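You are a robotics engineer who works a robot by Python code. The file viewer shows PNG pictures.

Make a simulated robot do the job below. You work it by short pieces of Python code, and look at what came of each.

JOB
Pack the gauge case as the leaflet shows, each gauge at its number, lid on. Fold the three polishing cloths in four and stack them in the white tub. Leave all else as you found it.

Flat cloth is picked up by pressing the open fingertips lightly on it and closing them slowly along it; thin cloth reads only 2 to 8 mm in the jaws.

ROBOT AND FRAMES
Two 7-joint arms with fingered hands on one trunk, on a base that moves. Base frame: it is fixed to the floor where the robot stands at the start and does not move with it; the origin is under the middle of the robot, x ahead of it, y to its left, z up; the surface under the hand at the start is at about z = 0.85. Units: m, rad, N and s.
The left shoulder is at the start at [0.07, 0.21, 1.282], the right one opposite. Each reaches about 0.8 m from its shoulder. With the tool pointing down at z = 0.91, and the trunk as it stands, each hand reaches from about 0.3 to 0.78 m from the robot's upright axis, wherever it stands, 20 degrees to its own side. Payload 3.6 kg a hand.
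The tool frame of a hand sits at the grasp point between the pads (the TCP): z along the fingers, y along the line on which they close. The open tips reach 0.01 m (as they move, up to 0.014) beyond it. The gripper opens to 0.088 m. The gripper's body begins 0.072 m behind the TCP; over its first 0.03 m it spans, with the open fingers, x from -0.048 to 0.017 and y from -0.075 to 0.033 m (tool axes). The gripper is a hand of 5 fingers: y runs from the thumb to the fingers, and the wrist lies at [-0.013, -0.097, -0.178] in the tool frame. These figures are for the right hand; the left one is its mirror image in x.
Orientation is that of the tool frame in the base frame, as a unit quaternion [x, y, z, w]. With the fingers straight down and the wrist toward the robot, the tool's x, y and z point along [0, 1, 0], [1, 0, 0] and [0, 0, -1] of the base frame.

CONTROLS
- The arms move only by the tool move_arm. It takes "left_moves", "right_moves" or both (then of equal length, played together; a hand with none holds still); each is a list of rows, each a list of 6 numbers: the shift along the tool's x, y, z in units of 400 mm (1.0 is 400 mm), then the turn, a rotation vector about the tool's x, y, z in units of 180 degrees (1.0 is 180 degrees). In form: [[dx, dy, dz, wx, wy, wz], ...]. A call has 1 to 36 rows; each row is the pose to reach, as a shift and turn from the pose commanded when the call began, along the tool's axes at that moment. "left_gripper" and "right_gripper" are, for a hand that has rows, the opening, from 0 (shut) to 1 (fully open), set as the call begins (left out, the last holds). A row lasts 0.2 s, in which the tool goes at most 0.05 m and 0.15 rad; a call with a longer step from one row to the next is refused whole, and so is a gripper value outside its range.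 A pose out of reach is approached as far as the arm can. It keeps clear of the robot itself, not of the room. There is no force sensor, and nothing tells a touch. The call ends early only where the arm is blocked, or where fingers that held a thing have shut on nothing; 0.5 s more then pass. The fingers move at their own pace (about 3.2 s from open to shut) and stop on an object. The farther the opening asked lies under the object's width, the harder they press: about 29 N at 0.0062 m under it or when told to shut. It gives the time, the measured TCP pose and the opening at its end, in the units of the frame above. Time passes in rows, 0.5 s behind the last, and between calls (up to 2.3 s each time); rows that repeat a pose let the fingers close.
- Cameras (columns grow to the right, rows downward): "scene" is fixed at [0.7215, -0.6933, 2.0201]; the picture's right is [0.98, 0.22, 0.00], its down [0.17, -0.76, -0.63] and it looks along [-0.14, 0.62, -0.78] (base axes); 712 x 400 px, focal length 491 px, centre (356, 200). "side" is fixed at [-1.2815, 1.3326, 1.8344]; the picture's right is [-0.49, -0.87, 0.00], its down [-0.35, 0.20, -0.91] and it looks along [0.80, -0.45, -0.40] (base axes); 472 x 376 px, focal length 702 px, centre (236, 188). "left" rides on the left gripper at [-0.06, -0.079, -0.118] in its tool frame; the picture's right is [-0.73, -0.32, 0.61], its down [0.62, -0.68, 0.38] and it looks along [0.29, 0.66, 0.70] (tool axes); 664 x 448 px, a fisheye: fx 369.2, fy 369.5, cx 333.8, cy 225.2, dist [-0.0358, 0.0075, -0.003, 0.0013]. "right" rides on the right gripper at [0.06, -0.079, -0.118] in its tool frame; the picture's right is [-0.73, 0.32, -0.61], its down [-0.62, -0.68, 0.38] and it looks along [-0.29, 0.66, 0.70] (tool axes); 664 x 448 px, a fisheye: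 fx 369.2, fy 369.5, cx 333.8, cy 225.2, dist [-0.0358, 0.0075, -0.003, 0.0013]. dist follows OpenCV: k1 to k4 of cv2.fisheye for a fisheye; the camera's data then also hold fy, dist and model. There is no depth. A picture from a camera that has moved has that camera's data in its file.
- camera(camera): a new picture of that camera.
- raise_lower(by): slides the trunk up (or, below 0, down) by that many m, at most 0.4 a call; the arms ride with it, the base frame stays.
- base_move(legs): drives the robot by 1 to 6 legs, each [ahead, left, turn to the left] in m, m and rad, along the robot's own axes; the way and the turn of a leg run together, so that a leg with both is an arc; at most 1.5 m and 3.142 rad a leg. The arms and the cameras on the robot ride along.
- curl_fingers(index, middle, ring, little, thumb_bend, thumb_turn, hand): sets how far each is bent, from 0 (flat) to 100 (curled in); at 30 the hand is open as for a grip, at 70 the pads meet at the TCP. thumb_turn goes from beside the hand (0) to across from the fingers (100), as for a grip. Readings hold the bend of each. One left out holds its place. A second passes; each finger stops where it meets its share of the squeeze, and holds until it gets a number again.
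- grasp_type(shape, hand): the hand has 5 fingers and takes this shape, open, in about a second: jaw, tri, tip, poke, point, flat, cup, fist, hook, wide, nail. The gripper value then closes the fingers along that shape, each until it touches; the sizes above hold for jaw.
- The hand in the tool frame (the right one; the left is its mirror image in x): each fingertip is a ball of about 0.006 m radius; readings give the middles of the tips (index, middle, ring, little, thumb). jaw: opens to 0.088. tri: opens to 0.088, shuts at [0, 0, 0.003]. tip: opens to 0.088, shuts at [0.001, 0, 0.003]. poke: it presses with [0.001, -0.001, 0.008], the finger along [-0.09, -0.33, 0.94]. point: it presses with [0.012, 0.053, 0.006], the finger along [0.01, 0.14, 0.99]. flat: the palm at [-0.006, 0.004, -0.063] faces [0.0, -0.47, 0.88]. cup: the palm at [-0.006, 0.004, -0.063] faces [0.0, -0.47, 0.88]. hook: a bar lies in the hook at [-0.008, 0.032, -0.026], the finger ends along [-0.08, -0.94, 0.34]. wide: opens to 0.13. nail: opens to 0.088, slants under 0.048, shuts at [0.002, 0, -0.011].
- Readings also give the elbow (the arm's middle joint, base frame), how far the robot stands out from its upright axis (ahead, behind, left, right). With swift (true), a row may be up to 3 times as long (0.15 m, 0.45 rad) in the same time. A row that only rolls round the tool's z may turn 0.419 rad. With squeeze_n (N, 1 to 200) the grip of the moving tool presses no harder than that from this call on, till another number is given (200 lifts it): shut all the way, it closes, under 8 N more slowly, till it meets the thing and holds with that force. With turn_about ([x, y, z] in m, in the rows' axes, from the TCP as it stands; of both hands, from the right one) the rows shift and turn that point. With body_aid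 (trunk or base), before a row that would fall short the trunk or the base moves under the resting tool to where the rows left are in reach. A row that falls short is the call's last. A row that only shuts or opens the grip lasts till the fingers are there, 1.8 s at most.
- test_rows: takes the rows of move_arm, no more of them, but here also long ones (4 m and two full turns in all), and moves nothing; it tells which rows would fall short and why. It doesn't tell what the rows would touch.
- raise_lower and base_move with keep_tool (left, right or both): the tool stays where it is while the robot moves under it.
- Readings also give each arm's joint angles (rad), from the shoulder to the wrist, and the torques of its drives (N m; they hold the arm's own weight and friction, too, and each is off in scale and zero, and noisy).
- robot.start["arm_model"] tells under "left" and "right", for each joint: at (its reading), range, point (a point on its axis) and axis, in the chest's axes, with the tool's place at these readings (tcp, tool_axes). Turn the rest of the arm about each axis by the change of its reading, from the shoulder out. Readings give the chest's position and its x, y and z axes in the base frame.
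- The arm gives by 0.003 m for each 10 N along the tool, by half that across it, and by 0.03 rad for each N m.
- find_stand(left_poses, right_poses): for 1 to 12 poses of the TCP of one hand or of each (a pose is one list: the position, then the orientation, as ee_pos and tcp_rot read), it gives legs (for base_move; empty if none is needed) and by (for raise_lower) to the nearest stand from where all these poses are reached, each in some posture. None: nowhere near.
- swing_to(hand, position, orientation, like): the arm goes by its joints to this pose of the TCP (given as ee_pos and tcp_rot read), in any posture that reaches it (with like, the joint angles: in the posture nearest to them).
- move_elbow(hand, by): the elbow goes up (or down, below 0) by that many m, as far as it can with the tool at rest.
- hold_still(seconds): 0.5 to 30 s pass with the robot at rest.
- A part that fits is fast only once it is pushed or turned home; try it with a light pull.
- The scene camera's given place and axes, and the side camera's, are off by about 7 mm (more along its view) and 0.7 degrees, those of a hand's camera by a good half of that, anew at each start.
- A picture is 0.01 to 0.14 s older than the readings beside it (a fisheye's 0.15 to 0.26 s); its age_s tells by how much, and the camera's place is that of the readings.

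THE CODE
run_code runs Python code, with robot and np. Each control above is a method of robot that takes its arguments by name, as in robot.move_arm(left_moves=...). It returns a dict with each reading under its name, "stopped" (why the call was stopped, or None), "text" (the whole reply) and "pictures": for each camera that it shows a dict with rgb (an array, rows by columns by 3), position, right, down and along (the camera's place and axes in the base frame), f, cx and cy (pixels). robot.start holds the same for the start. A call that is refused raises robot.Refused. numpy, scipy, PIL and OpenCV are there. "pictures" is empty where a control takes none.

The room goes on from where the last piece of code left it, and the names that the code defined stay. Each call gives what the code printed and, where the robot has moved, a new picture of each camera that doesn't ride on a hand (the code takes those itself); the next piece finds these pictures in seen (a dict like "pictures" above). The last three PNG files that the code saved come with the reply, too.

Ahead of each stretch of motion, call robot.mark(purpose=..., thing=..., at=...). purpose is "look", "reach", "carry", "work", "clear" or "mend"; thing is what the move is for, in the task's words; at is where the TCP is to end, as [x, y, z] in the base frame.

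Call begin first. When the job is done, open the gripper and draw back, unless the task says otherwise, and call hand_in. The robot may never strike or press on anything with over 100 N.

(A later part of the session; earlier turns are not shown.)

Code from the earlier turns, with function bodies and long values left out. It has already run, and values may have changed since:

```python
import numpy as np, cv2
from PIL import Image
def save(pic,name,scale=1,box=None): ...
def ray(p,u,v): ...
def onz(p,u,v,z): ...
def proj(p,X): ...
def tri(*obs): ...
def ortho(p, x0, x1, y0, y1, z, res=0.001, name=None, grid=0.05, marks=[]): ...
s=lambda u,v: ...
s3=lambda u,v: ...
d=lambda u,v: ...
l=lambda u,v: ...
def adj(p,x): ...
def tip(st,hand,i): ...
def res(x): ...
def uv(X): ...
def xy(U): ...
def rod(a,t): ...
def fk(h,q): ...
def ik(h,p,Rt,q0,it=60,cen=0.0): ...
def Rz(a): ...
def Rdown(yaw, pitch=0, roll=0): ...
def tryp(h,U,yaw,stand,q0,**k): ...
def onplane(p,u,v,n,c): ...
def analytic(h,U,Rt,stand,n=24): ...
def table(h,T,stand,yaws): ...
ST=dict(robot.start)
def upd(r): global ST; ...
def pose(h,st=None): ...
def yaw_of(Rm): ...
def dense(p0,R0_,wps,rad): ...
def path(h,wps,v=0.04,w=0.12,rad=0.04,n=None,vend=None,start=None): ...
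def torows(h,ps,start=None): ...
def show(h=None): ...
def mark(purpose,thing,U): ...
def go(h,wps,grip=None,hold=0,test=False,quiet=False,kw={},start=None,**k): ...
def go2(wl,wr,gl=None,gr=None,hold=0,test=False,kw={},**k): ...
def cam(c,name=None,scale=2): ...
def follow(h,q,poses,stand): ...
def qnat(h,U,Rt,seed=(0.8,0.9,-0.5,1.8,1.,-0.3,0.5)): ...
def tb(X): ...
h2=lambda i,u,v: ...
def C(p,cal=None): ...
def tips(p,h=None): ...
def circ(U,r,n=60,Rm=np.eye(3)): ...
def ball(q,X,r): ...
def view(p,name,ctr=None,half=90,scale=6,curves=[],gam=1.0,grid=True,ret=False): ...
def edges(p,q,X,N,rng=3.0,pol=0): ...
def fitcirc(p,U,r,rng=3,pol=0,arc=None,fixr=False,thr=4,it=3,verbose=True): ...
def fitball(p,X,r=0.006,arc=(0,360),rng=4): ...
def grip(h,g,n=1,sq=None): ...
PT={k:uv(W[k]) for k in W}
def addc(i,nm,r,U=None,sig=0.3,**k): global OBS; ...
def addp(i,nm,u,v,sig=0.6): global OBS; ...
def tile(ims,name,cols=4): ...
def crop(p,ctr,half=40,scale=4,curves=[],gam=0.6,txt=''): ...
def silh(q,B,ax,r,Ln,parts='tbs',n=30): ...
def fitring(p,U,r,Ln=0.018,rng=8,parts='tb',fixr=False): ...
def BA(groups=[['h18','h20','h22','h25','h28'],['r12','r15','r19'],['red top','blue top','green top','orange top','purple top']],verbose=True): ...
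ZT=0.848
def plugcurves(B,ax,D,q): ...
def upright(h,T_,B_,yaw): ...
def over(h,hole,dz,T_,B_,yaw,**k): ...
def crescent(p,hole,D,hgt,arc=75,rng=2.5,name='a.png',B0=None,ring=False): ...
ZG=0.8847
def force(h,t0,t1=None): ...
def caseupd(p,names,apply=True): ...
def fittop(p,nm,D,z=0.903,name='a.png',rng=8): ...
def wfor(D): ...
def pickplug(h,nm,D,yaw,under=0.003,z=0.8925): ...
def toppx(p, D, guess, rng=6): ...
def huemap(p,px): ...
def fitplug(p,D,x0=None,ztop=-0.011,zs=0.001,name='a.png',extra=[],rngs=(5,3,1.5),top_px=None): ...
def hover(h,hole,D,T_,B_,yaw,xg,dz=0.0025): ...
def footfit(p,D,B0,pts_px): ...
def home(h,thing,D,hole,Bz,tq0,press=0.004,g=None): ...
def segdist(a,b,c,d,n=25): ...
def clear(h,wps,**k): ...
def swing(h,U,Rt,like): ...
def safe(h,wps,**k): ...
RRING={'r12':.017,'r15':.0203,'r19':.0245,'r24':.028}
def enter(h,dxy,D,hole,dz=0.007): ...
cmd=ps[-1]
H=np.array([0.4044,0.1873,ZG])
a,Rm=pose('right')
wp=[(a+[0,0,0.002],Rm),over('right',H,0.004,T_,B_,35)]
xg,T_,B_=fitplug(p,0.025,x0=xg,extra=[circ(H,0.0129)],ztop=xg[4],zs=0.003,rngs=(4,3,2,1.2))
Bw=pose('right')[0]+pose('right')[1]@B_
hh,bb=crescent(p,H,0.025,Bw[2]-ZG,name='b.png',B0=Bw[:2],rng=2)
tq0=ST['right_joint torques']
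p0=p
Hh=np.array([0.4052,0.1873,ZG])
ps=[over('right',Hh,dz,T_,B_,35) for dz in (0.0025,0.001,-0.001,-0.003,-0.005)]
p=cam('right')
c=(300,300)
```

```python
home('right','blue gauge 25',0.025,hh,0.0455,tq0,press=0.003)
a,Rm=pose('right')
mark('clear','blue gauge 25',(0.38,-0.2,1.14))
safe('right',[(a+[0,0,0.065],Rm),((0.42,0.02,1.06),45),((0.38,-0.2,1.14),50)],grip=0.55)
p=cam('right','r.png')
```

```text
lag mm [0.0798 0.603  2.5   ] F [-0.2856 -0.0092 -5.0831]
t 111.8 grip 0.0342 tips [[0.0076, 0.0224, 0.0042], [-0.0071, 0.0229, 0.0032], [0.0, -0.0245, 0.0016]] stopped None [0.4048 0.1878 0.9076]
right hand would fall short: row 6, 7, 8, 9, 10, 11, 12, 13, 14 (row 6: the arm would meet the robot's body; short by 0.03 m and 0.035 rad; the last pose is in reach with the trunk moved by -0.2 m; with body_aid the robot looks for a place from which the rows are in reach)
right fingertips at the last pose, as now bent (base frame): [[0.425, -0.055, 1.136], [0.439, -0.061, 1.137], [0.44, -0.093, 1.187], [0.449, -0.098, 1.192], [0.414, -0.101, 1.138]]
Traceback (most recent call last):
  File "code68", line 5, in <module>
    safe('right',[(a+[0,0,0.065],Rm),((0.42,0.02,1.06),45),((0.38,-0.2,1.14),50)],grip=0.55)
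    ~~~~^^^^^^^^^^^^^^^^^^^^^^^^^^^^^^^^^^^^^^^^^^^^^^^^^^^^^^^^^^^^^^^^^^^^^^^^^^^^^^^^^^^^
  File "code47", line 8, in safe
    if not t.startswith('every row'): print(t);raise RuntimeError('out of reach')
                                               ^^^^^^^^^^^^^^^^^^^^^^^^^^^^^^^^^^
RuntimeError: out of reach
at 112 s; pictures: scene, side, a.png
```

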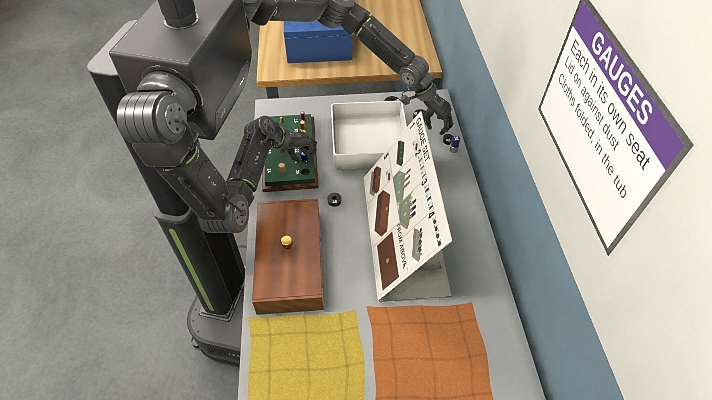

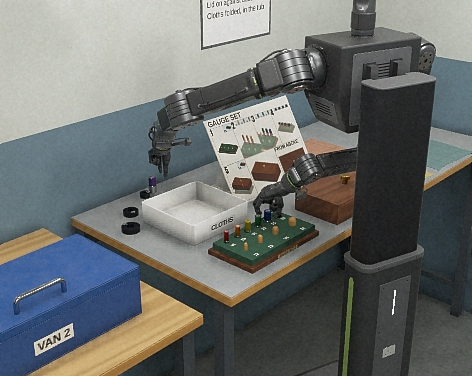

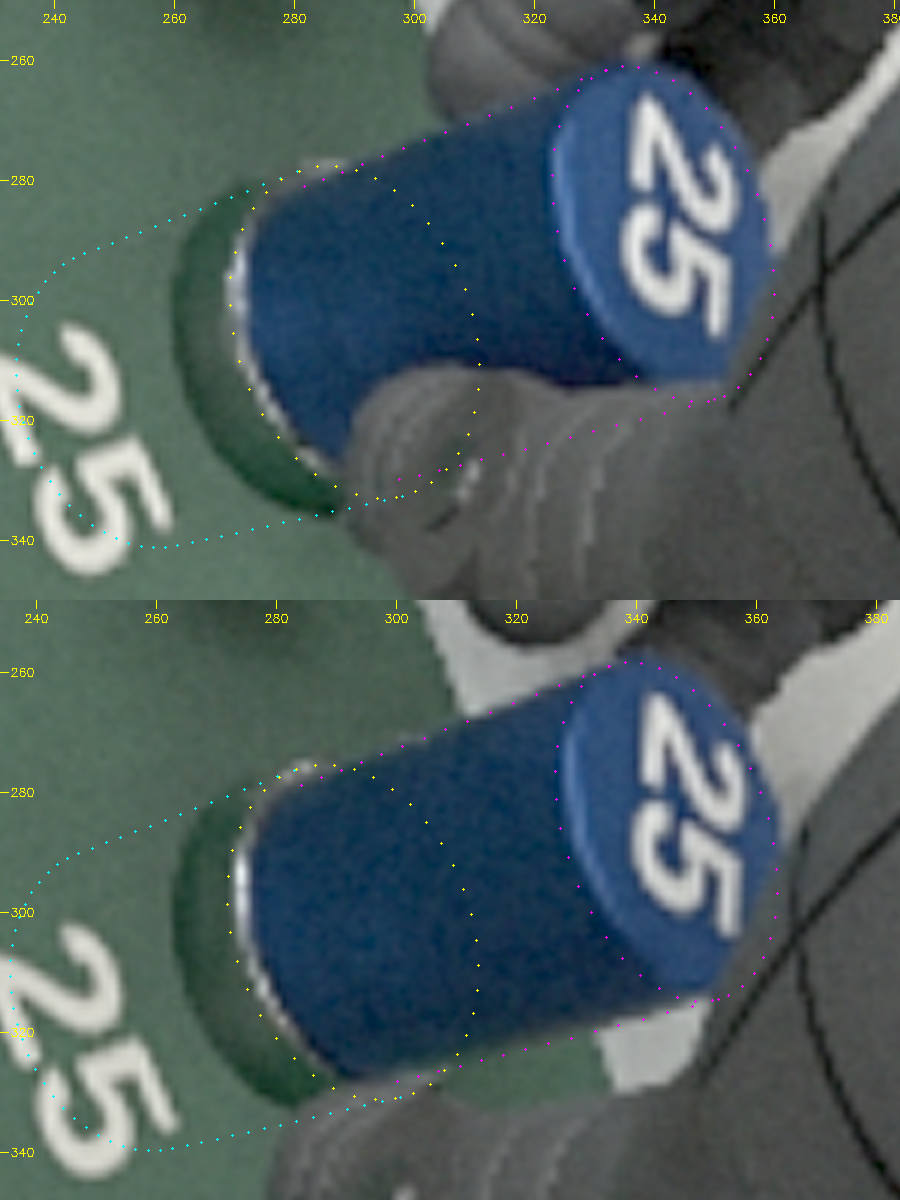

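```python
a,Rm=pose('right')
wr=[(a+[0,0,0.065],Rm),((0.50,-0.05,0.995),50),((0.45,-0.25,1.14),50)]
wl=[((0.875,0.236,1.035),-10)]
go2(wl,wr,test=True)
```

```text
16 every row is in reach
left fingertips at the last pose, as now bent (base frame): [[0.787, 0.476, 1.032], [0.785, 0.491, 1.032], [0.759, 0.5, 1.082], [0.757, 0.509, 1.087], [0.747, 0.478, 1.033]]
right fingertips at the last pose, as now bent (base frame): [[0.507, -0.082, 1.136], [0.52, -0.088, 1.137], [0.522, -0.12, 1.187], [0.531, -0.125, 1.192], [0.496, -0.128, 1.138]]
at 112 s; pictures: scene, side
```

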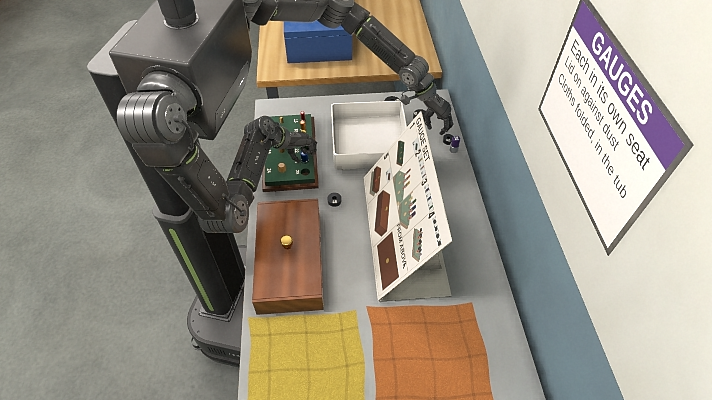

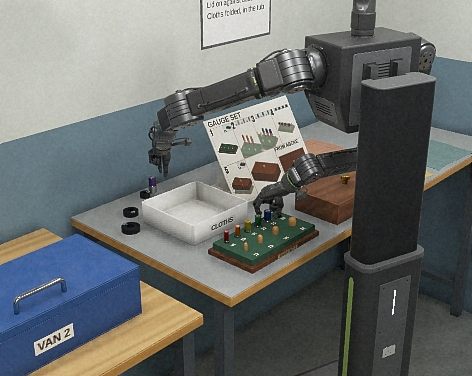

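```python
mark('reach','purple gauge 28',(0.888,0.234,0.893))
go2(wl,wr,gl=0.47)
upd(robot.raise_lower(by=-0.09));show()
p=cam('left','l.png');fittop(p,'purple top',0.028,name='b.png',rng=6)
go('left',[((0.887,0.234,0.892),-10)],test=True)
```

```text
left uvz [0.8743 0.235  1.0356] yaw -10.1 z-axis [-0.0038  0.0024 -1.    ] grip 0.0405 q [1.136, 0.883, -1.403, 1.19, 1.0, -0.749, 0.635] elbow [0.532 0.401 1.295]
right uvz [ 0.4522 -0.2495  1.1402] yaw 50.5 z-axis [-0.0001 -0.0045 -1.    ] grip 0.0342 q [0.672, 1.365, -0.831, 2.262, 1.599, -0.96, -0.428] elbow [ 0.132 -0.454  1.329]
t 116.4 base [0.1213, 0.1096, -0.002] chest [0.126, 0.1104, 1.3819] stopped None
left uvz [0.8737 0.235  0.9459] yaw -10.1 z-axis [-0.0038  0.0024 -1.    ] grip 0.0405 q [1.155, 0.887, -1.435, 1.192, 1.009, -0.74, 0.646] elbow [0.534 0.401 1.208]
right uvz [ 0.4516 -0.2488  1.0505] yaw 50.5 z-axis [-0.0001 -0.0045 -1.    ] grip 0.0342 q [0.681, 1.367, -0.838, 2.264, 1.599, -0.958, -0.424] elbow [ 0.133 -0.455  1.239]
t 118.2 base [0.1213, 0.1096, -0.002] chest [0.1255, 0.1104, 1.2918] stopped None
purple top [0.8868 0.2343] moved [-1.1777  0.3201] 50 med 0.37 mean 0.25
3 every row is in reach
left fingertips at the last pose, as now bent (base frame): [[0.807, 0.48, 0.889], [0.805, 0.495, 0.889], [0.772, 0.503, 0.939], [0.77, 0.512, 0.944], [0.754, 0.48, 0.89]]
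at 118 s; pictures: scene, side, l.png, b.png
```

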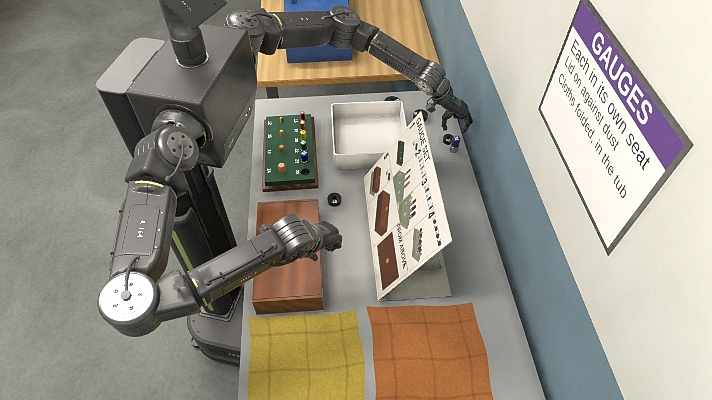

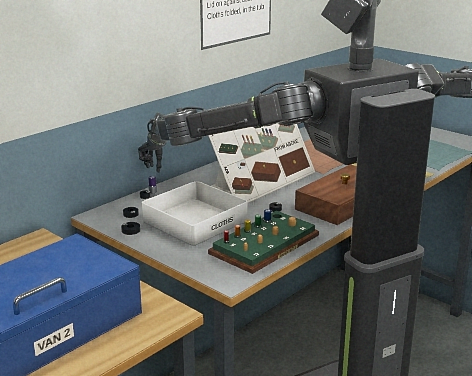

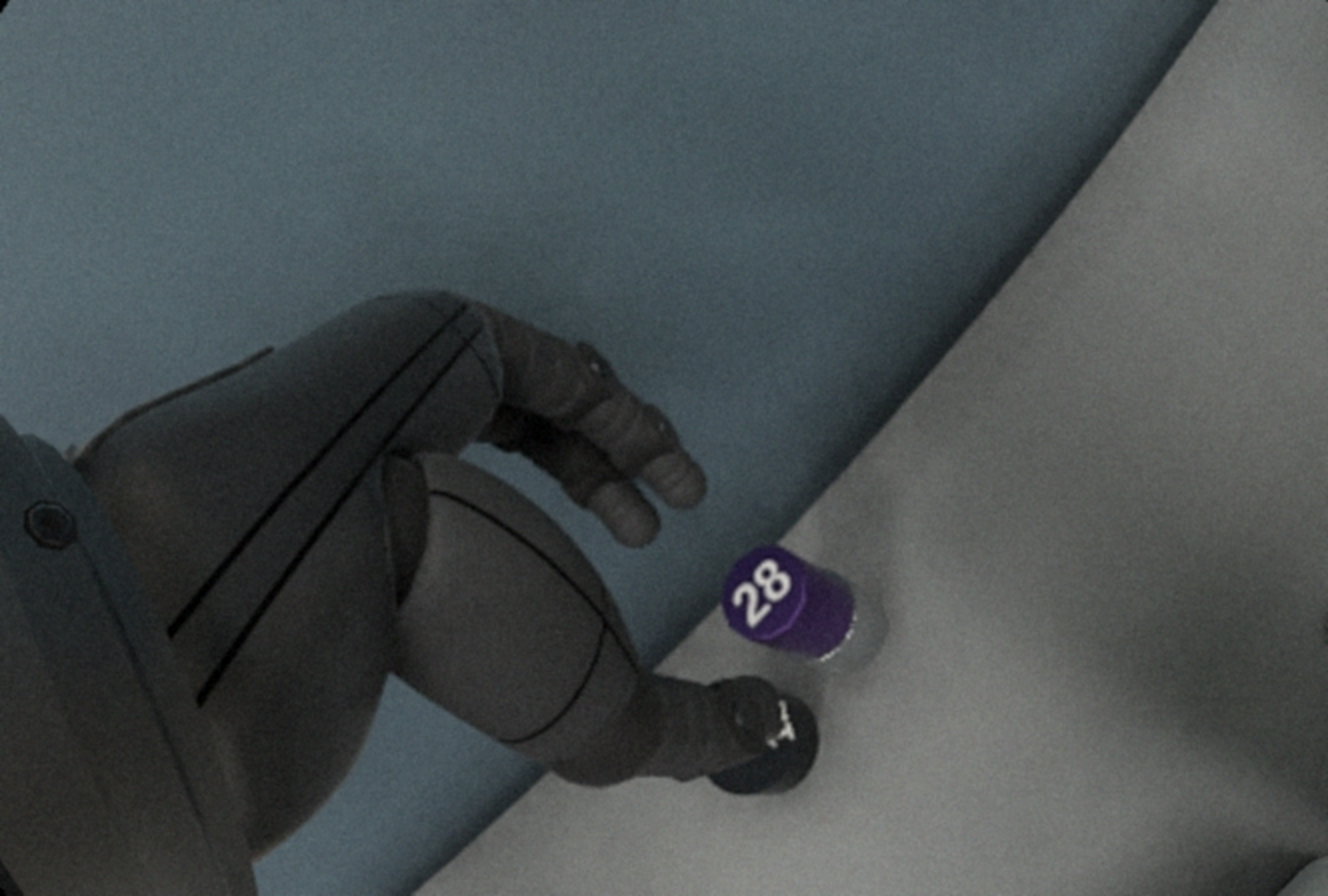

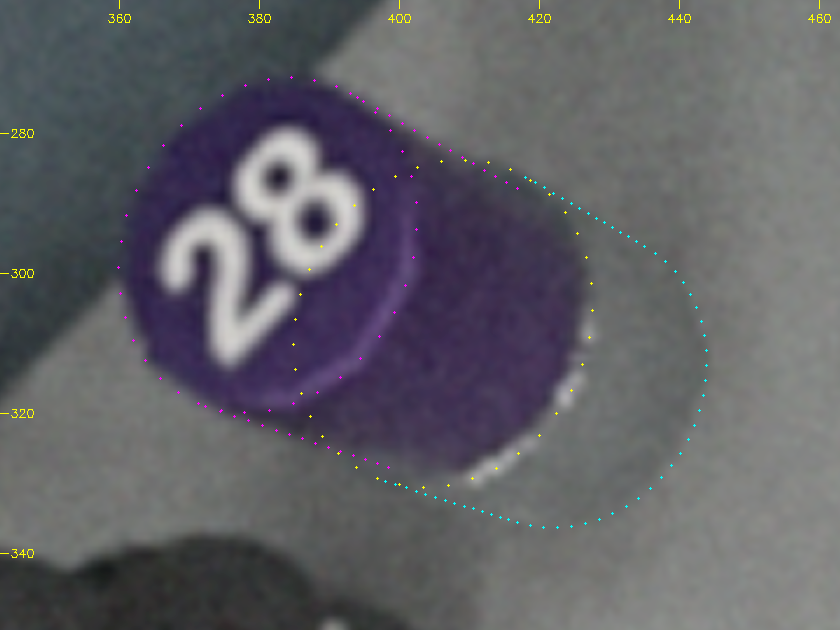

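```python
def pickplug(h,nm,D,yaw,under=0.003,z=0.8925,sq=20):
    w,c=wfor(D);Rm=Rdown(yaw);U=np.r_[PT[nm][:2],z]-Rm@[0,c,0]
    go(h,[(U+[0,0,0.025],Rm),(U,Rm)],v=0.025)
    p0=cam(h)
    grip(h,(w-under)/0.088,sq=sq)
    p=cam(h);q=C(p);q0=C(p0)
    cv=lambda q:plugcurves(np.r_[PT[nm][:2],ZT],np.array([0,0,1.]),D,q)
    c_=np.r_[PT[nm][:2],0.88]
    tile([crop(p0,c_,(75,50),6,cv(q0),0.7),crop(p,c_,(75,50),6,cv(q),0.7)],'a.png',1)
    return pose(h)[0][2]
zg=pickplug('left','purple top',0.028,-10,under=0.006,sq=26)
```

```text
left uvz [0.8868 0.2347 0.8921] yaw -10.1 z-axis [-0.0038  0.0024 -1.    ] grip 0.0405 q [1.079, 0.757, -1.426, 0.948, 1.054, -0.613, 0.538] elbow [0.54  0.368 1.181]
t 119.7 base [0.1213, 0.1096, -0.002] chest [0.126, 0.1103, 1.2918] stopped None
t 121.5 grip 0.0183 tips [[-0.0077, 0.0155, 0.0037], [0.0071, 0.0157, 0.0038], [-0.0003, -0.0165, 0.0022]] stopped None [0.8865 0.2347 0.8921]
at 122 s; pictures: scene, side, a.png
```

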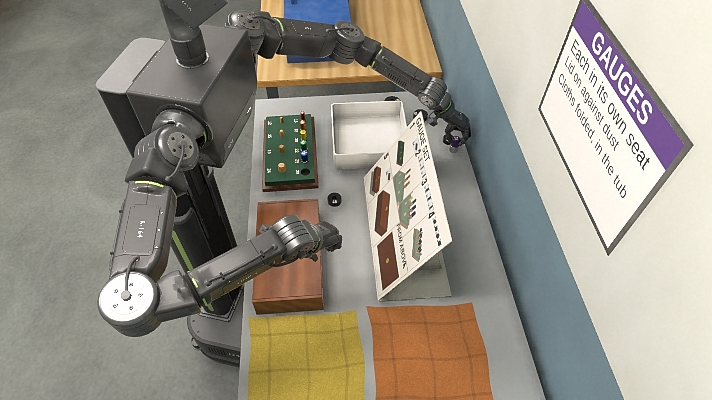

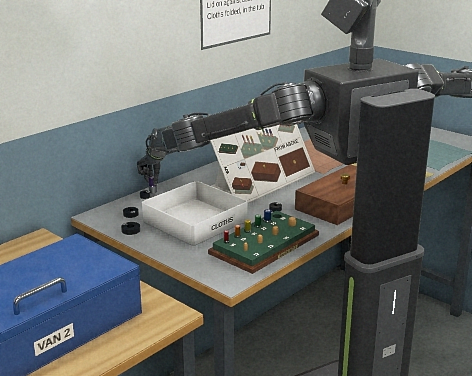

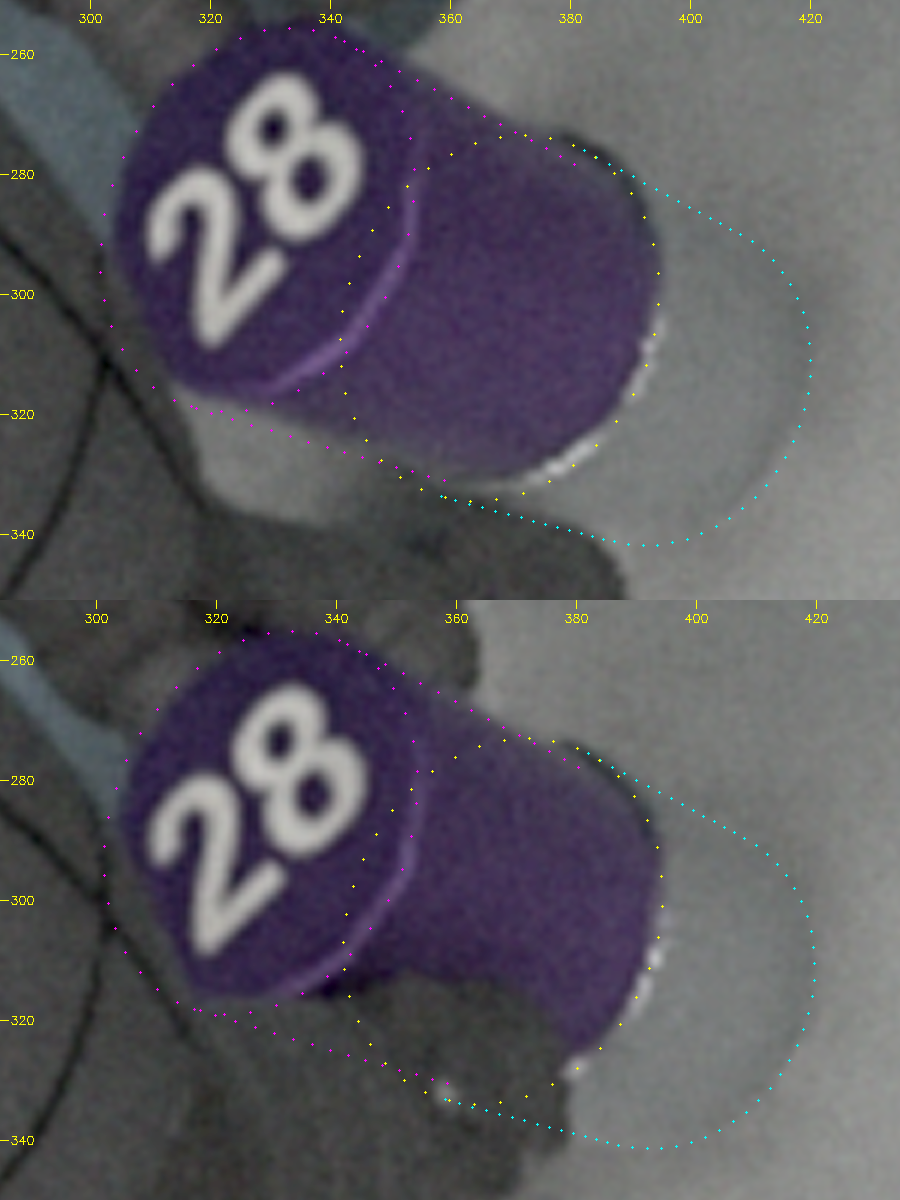

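```python
H=PT['h28'].copy();print(H)
mark('carry','purple gauge 28',H+[0,0,0.025])
upd(robot.raise_lower(by=0.10))
safe('left',[((0.58,0.26,1.0),-35),(H+[0.01,0.01,0.105],-45),(H+[0,0,0.058],-45)])
print(ST['left_fingertips'])
p=cam('left','l.png')
xg,T_,B_=fitplug(p,0.028,extra=[circ(H,0.0144)],ztop=-0.0105,zs=0.002)
Bw=pose('left')[0]+pose('left')[1]@B_
hh,bb=crescent(p,H,0.028,Bw[2]-ZG,name='b.png',B0=Bw[:2],rng=4)
```

```text
[0.4037 0.1426 0.8847]
left uvz [0.4041 0.1408 0.9414] yaw -44.9 z-axis [ 0.0058 -0.0068 -1.    ] grip 0.0189 q [0.339, 1.093, -1.667, 2.361, -0.407, -1.014, 1.342] elbow [0.405 0.482 1.233]
t 128.1 base [0.1213, 0.1096, -0.002] chest [0.1245, 0.1101, 1.3913] stopped None
[[-0.007, 0.0148, 0.0035], [0.0069, 0.0148, 0.0035], [0.0207, -0.0047, -0.0529], [0.0314, -0.0061, -0.0569], [0.0, -0.0169, 0.0024]]
tips centre [-0.0001 -0.0003]
in hand top [-0.0013  0.0002 -0.0096] bot [-0.0004 -0.0011  0.0454] tilt 1.6 tipdist [0.016  0.0169 0.0169] | world bot [0.4033 0.1409 0.896 ] lean [-0.0475 -1.2121]
   [0.4051 0.1425] 49 med 0.14
   [0.4033 0.141 ] 42 med 0.16
foot - seat (mm) [-1.7889 -1.4793] per mm of extra height [-0.5526  0.0689]
at 128 s; pictures: scene, side, l.png, a.png, b.png
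```

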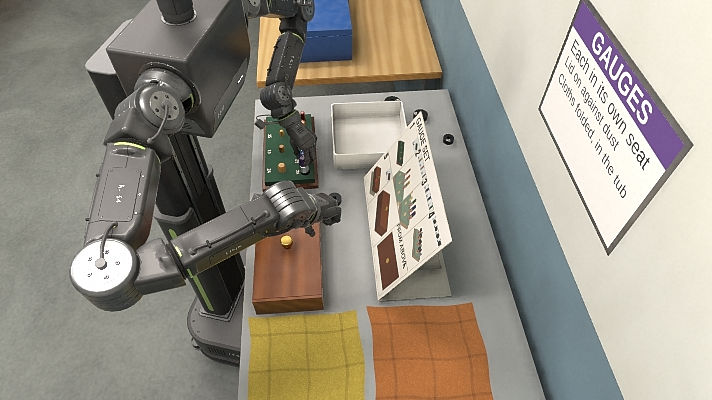

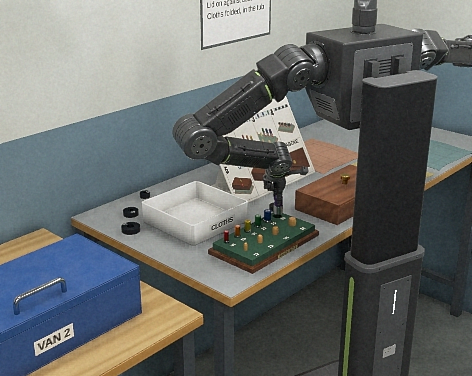

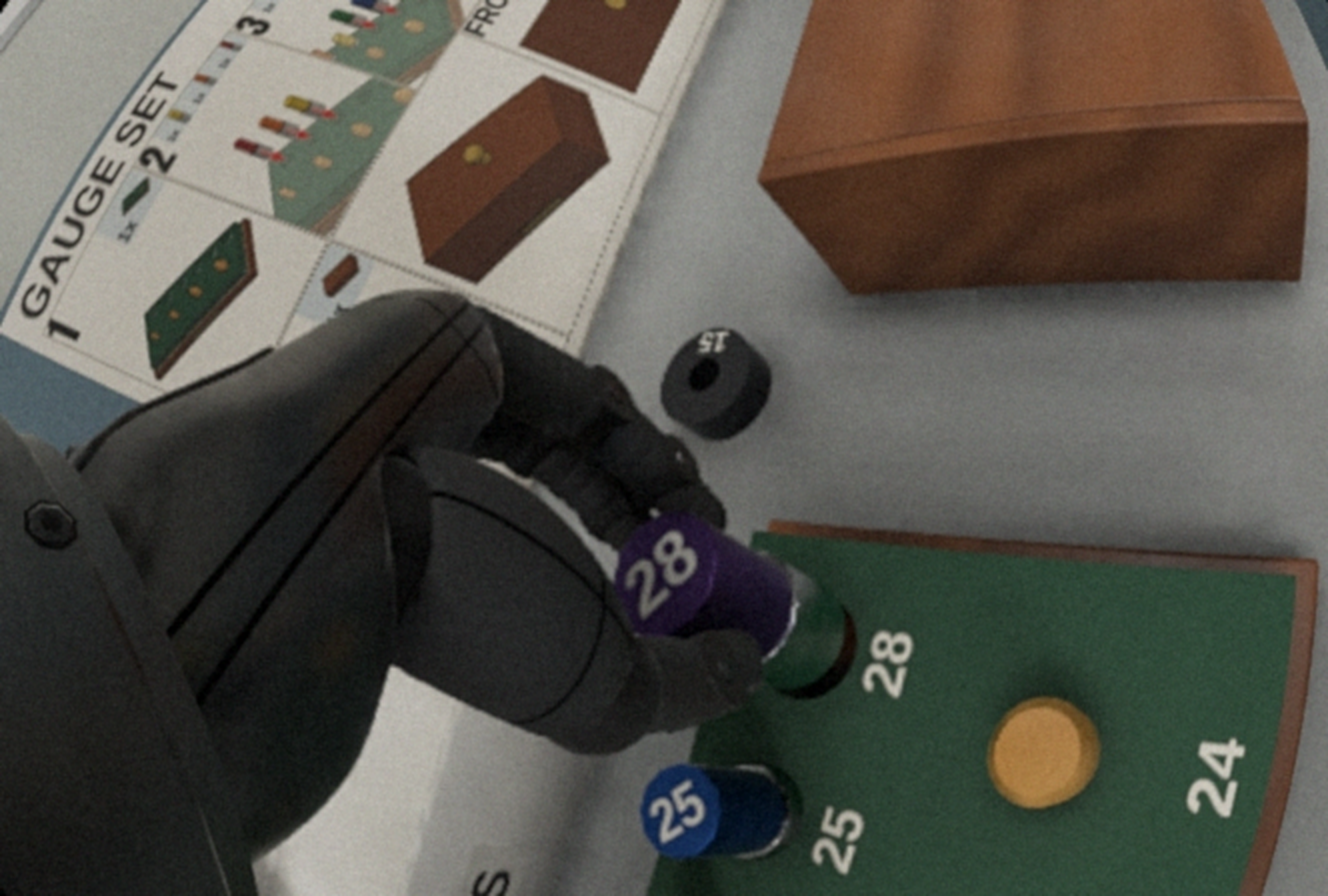

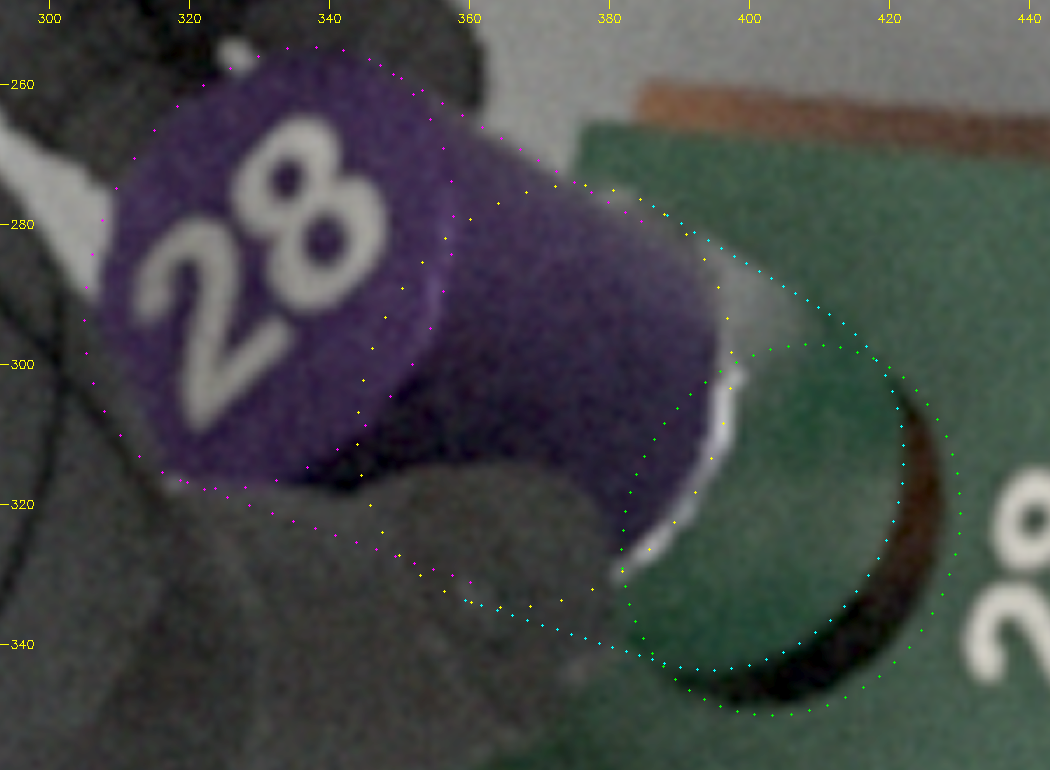

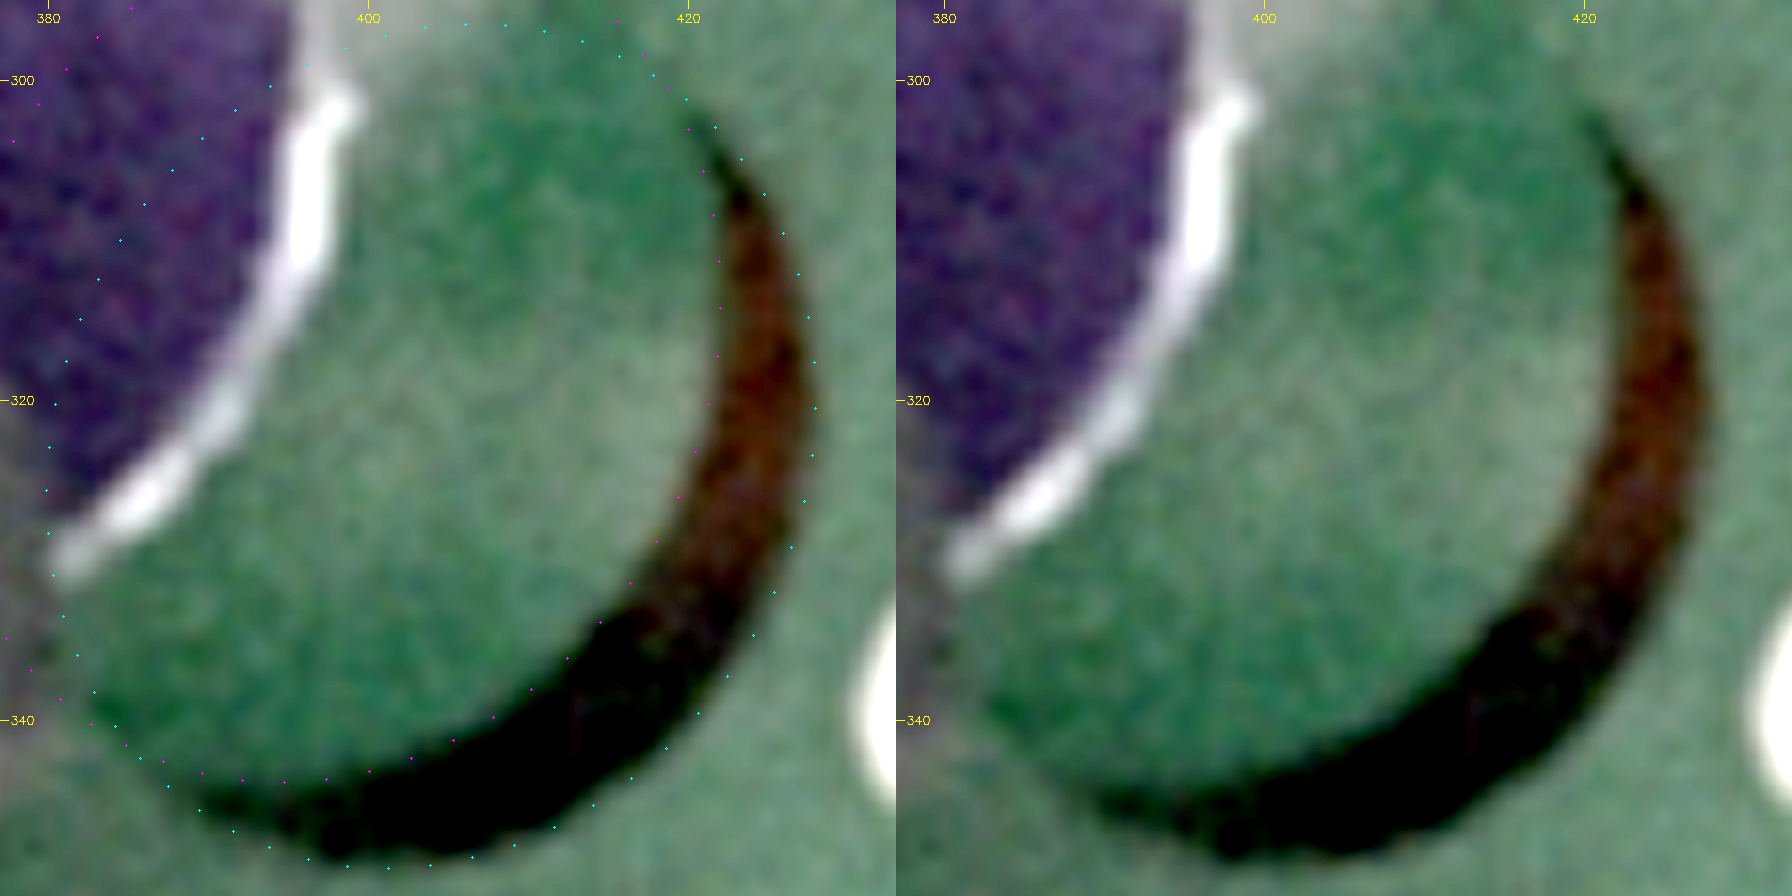

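```python
def hover(h,hole,D,T_,B_,yaw,xg,dz=0.0025):
    go(h,[over(h,hole,dz,T_,B_,yaw)],v=0.02,w=0.06)
    p=cam(h);x,T2,B2=fitplug(p,D,x0=xg,ztop=xg[4],zs=0.0015,extra=[circ(hole,D/2+0.0004)],rngs=(3,2,1.2))
    tcp,Rm=pose(h);Bw=tcp+Rm@B2
    hh,bb=crescent(p,np.array(hole),D,Bw[2]-ZG,name='b.png',B0=Bw[:2],rng=2)
    return hh,bb,T2,B2
hh,bb,T_,B_=hover('left',hh,0.028,T_,B_,-45,xg,dz=0.0045)
```

```text
left uvz [0.4057 0.1438 0.934 ] yaw -44.9 z-axis [ 0.0019 -0.0242 -0.9997] grip 0.0189 q [0.326, 1.101, -1.662, 2.33, -0.435, -0.965, 1.374] elbow [0.403 0.484 1.234]
t 128.9 base [0.1213, 0.1096, -0.002] chest [0.1244, 0.1102, 1.3913] stopped None
in hand top [-0.0011  0.0005 -0.0092] bot [ 0.0002 -0.0011  0.0457] tilt 2.1 tipdist [0.0171 0.0169 0.0171] | world bot [0.4051 0.1436 0.8883] lean [ 0.1396 -0.7396]
   [0.405  0.1426] 45 med 0.17
   [0.405  0.1434] 41 med 0.22
foot - seat (mm) [0.0235 0.8208] per mm of extra height [-0.5744  0.1038]
at 129 s; pictures: scene, side, a.png, b.png
```

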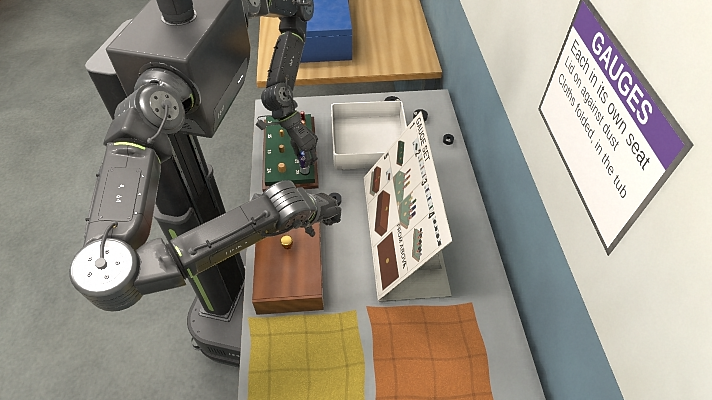

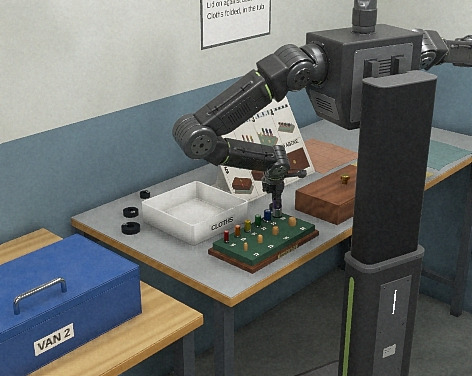

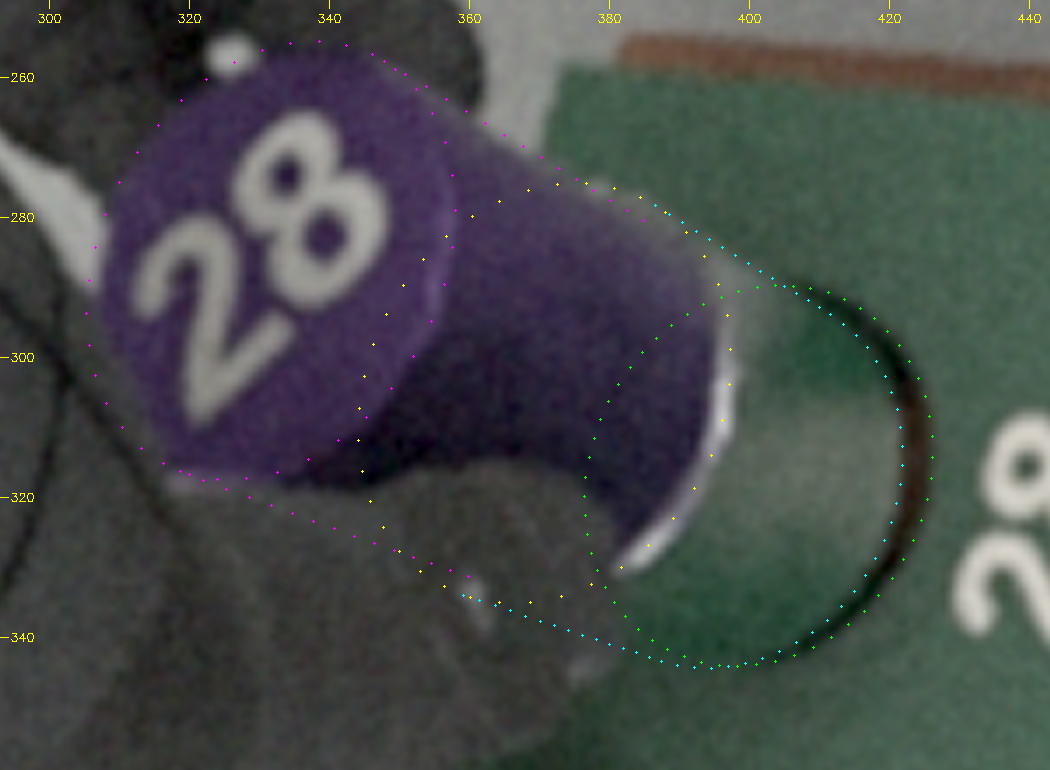

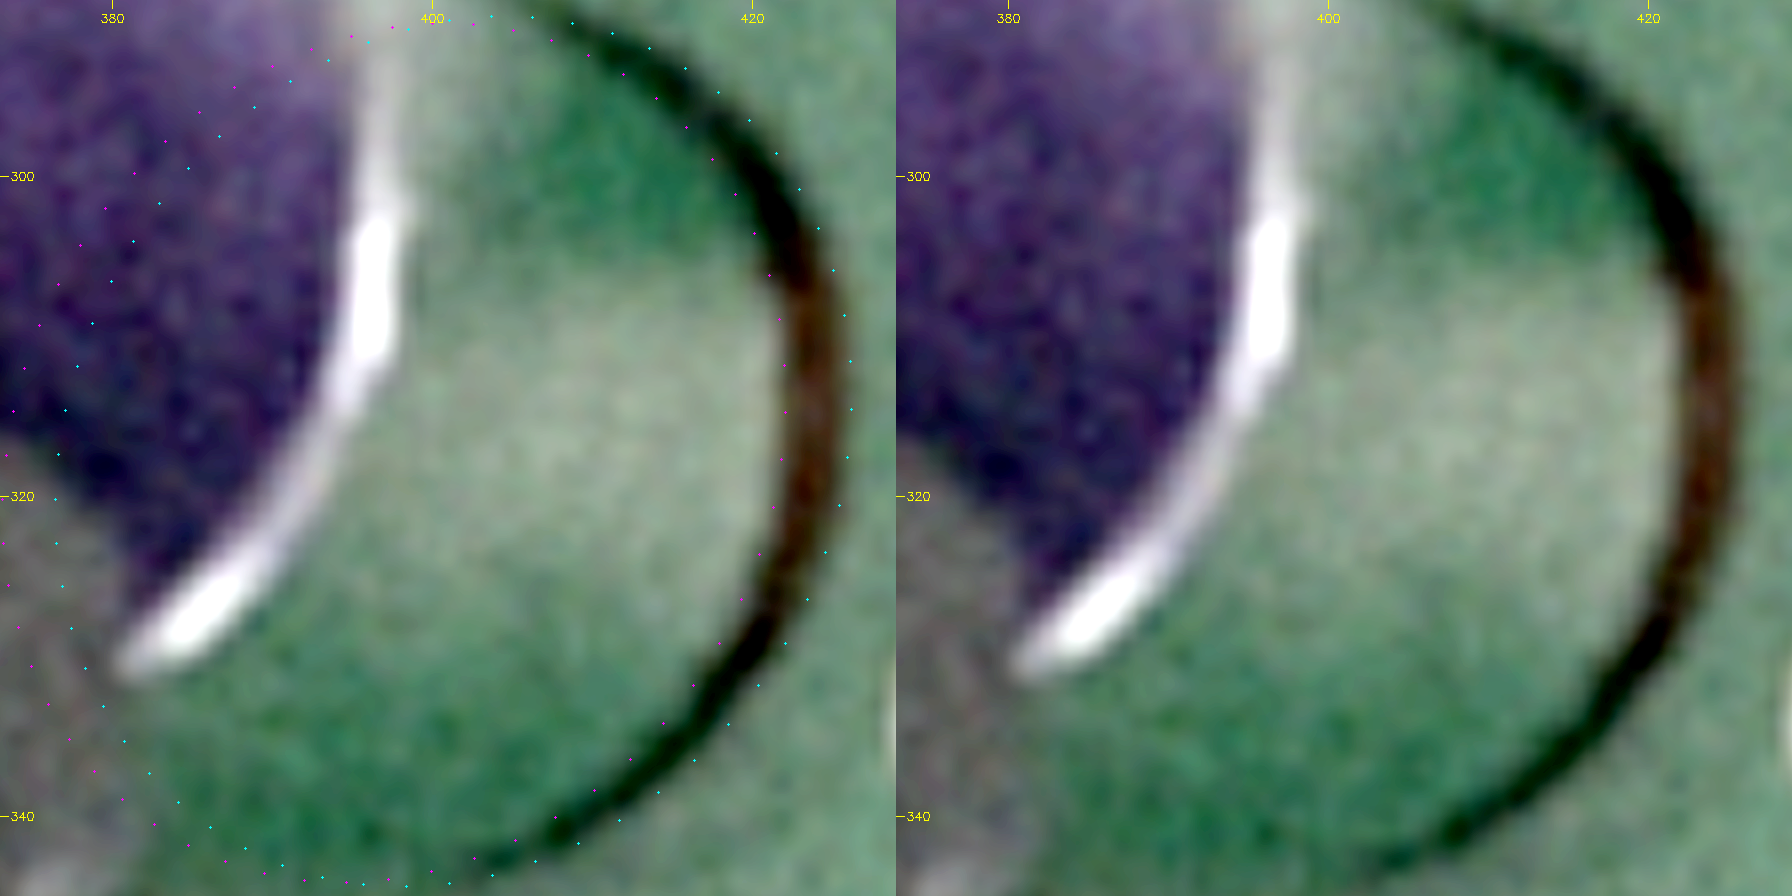

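```python
cmd,tq0=enter('left',(hh-bb)[:2]+[0.0001,0],0.028,hh,dz=0.009)
```

```text
lag mm [0.035  0.1593 0.4   ] F [ 0.1083 -0.7899 -0.5756] [[-0.0071, 0.0159, 0.0054], [0.0066, 0.0151, 0.0039], [-0.0013, -0.0172, 0.002]] None
at 131 s; pictures: scene, side, a.png
```

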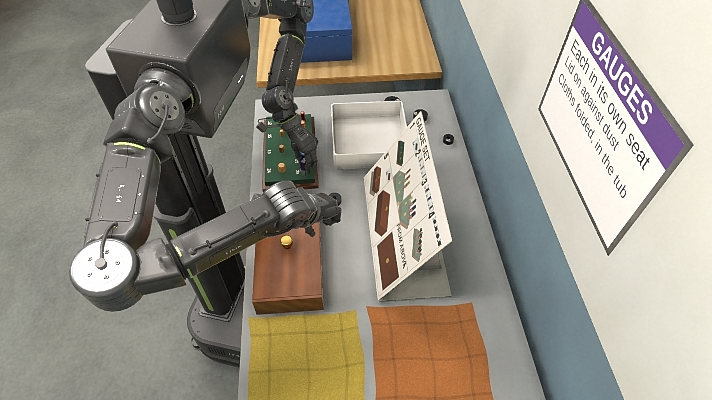

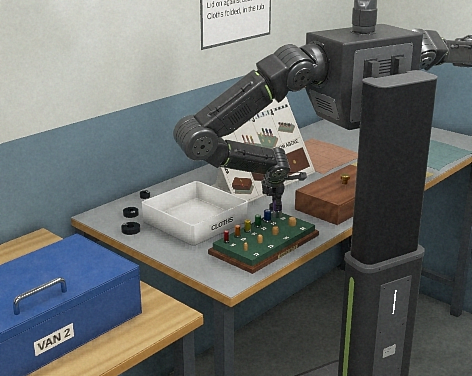

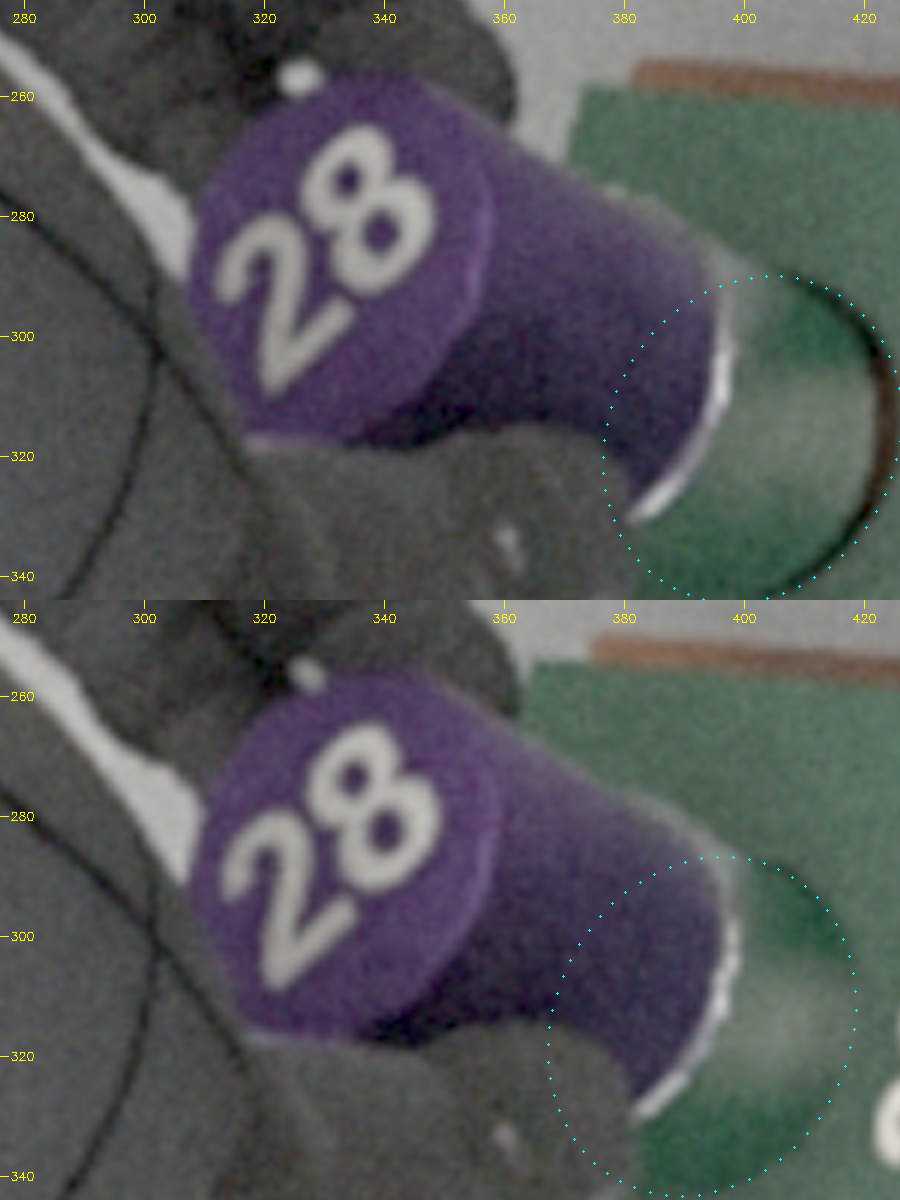

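```python
home('left','purple gauge 28',0.028,hh,0.0457,tq0,press=0.003)
Image.open('a.png').save('c.png')
a,Rm=pose('left')
mark('reach','ring gauge 15',(0.488,0.05,0.861))
safe('left',[(a+[0,0,0.06],Rm),((0.47,0.07,0.96),-60),((0.487,0.05,0.905),-60)],grip=0.64)
p=cam('left','l.png');U,rr=fitring(p,PT['r15'],RRING['r15'],rng=6);PT['r15']=U
Image.fromarray(crop(p,U,(70,55),7,[circ(U,rr),circ(U-[0,0,0.018],rr),circ(U,0.0075)],0.5)).save('b.png')
```

```text
lag mm [ 0.3106 -1.0361  1.7   ] F [-0.2565  0.0782 -4.2654]
t 134.0 grip 0.0372 tips [[-0.0082, 0.0254, 0.0039], [0.0069, 0.025, 0.0029], [-0.001, -0.0261, 0.0024]] stopped None [0.4059 0.1429 0.9076]
left uvz [0.4871 0.0493 0.9048] yaw -60.0 z-axis [ 0.0037  0.0024 -1.    ] grip 0.0543 q [0.635, 0.819, -1.66, 2.018, 0.045, -0.773, 0.979] elbow [0.467 0.406 1.204]
t 135.9 base [0.1213, 0.1096, -0.002] chest [0.1252, 0.1096, 1.3914] stopped None
ring [0.4881 0.0505] dia 0.0405 55 med 0.22
at 136 s; pictures: scene, side, c.png, l.png, b.png
```

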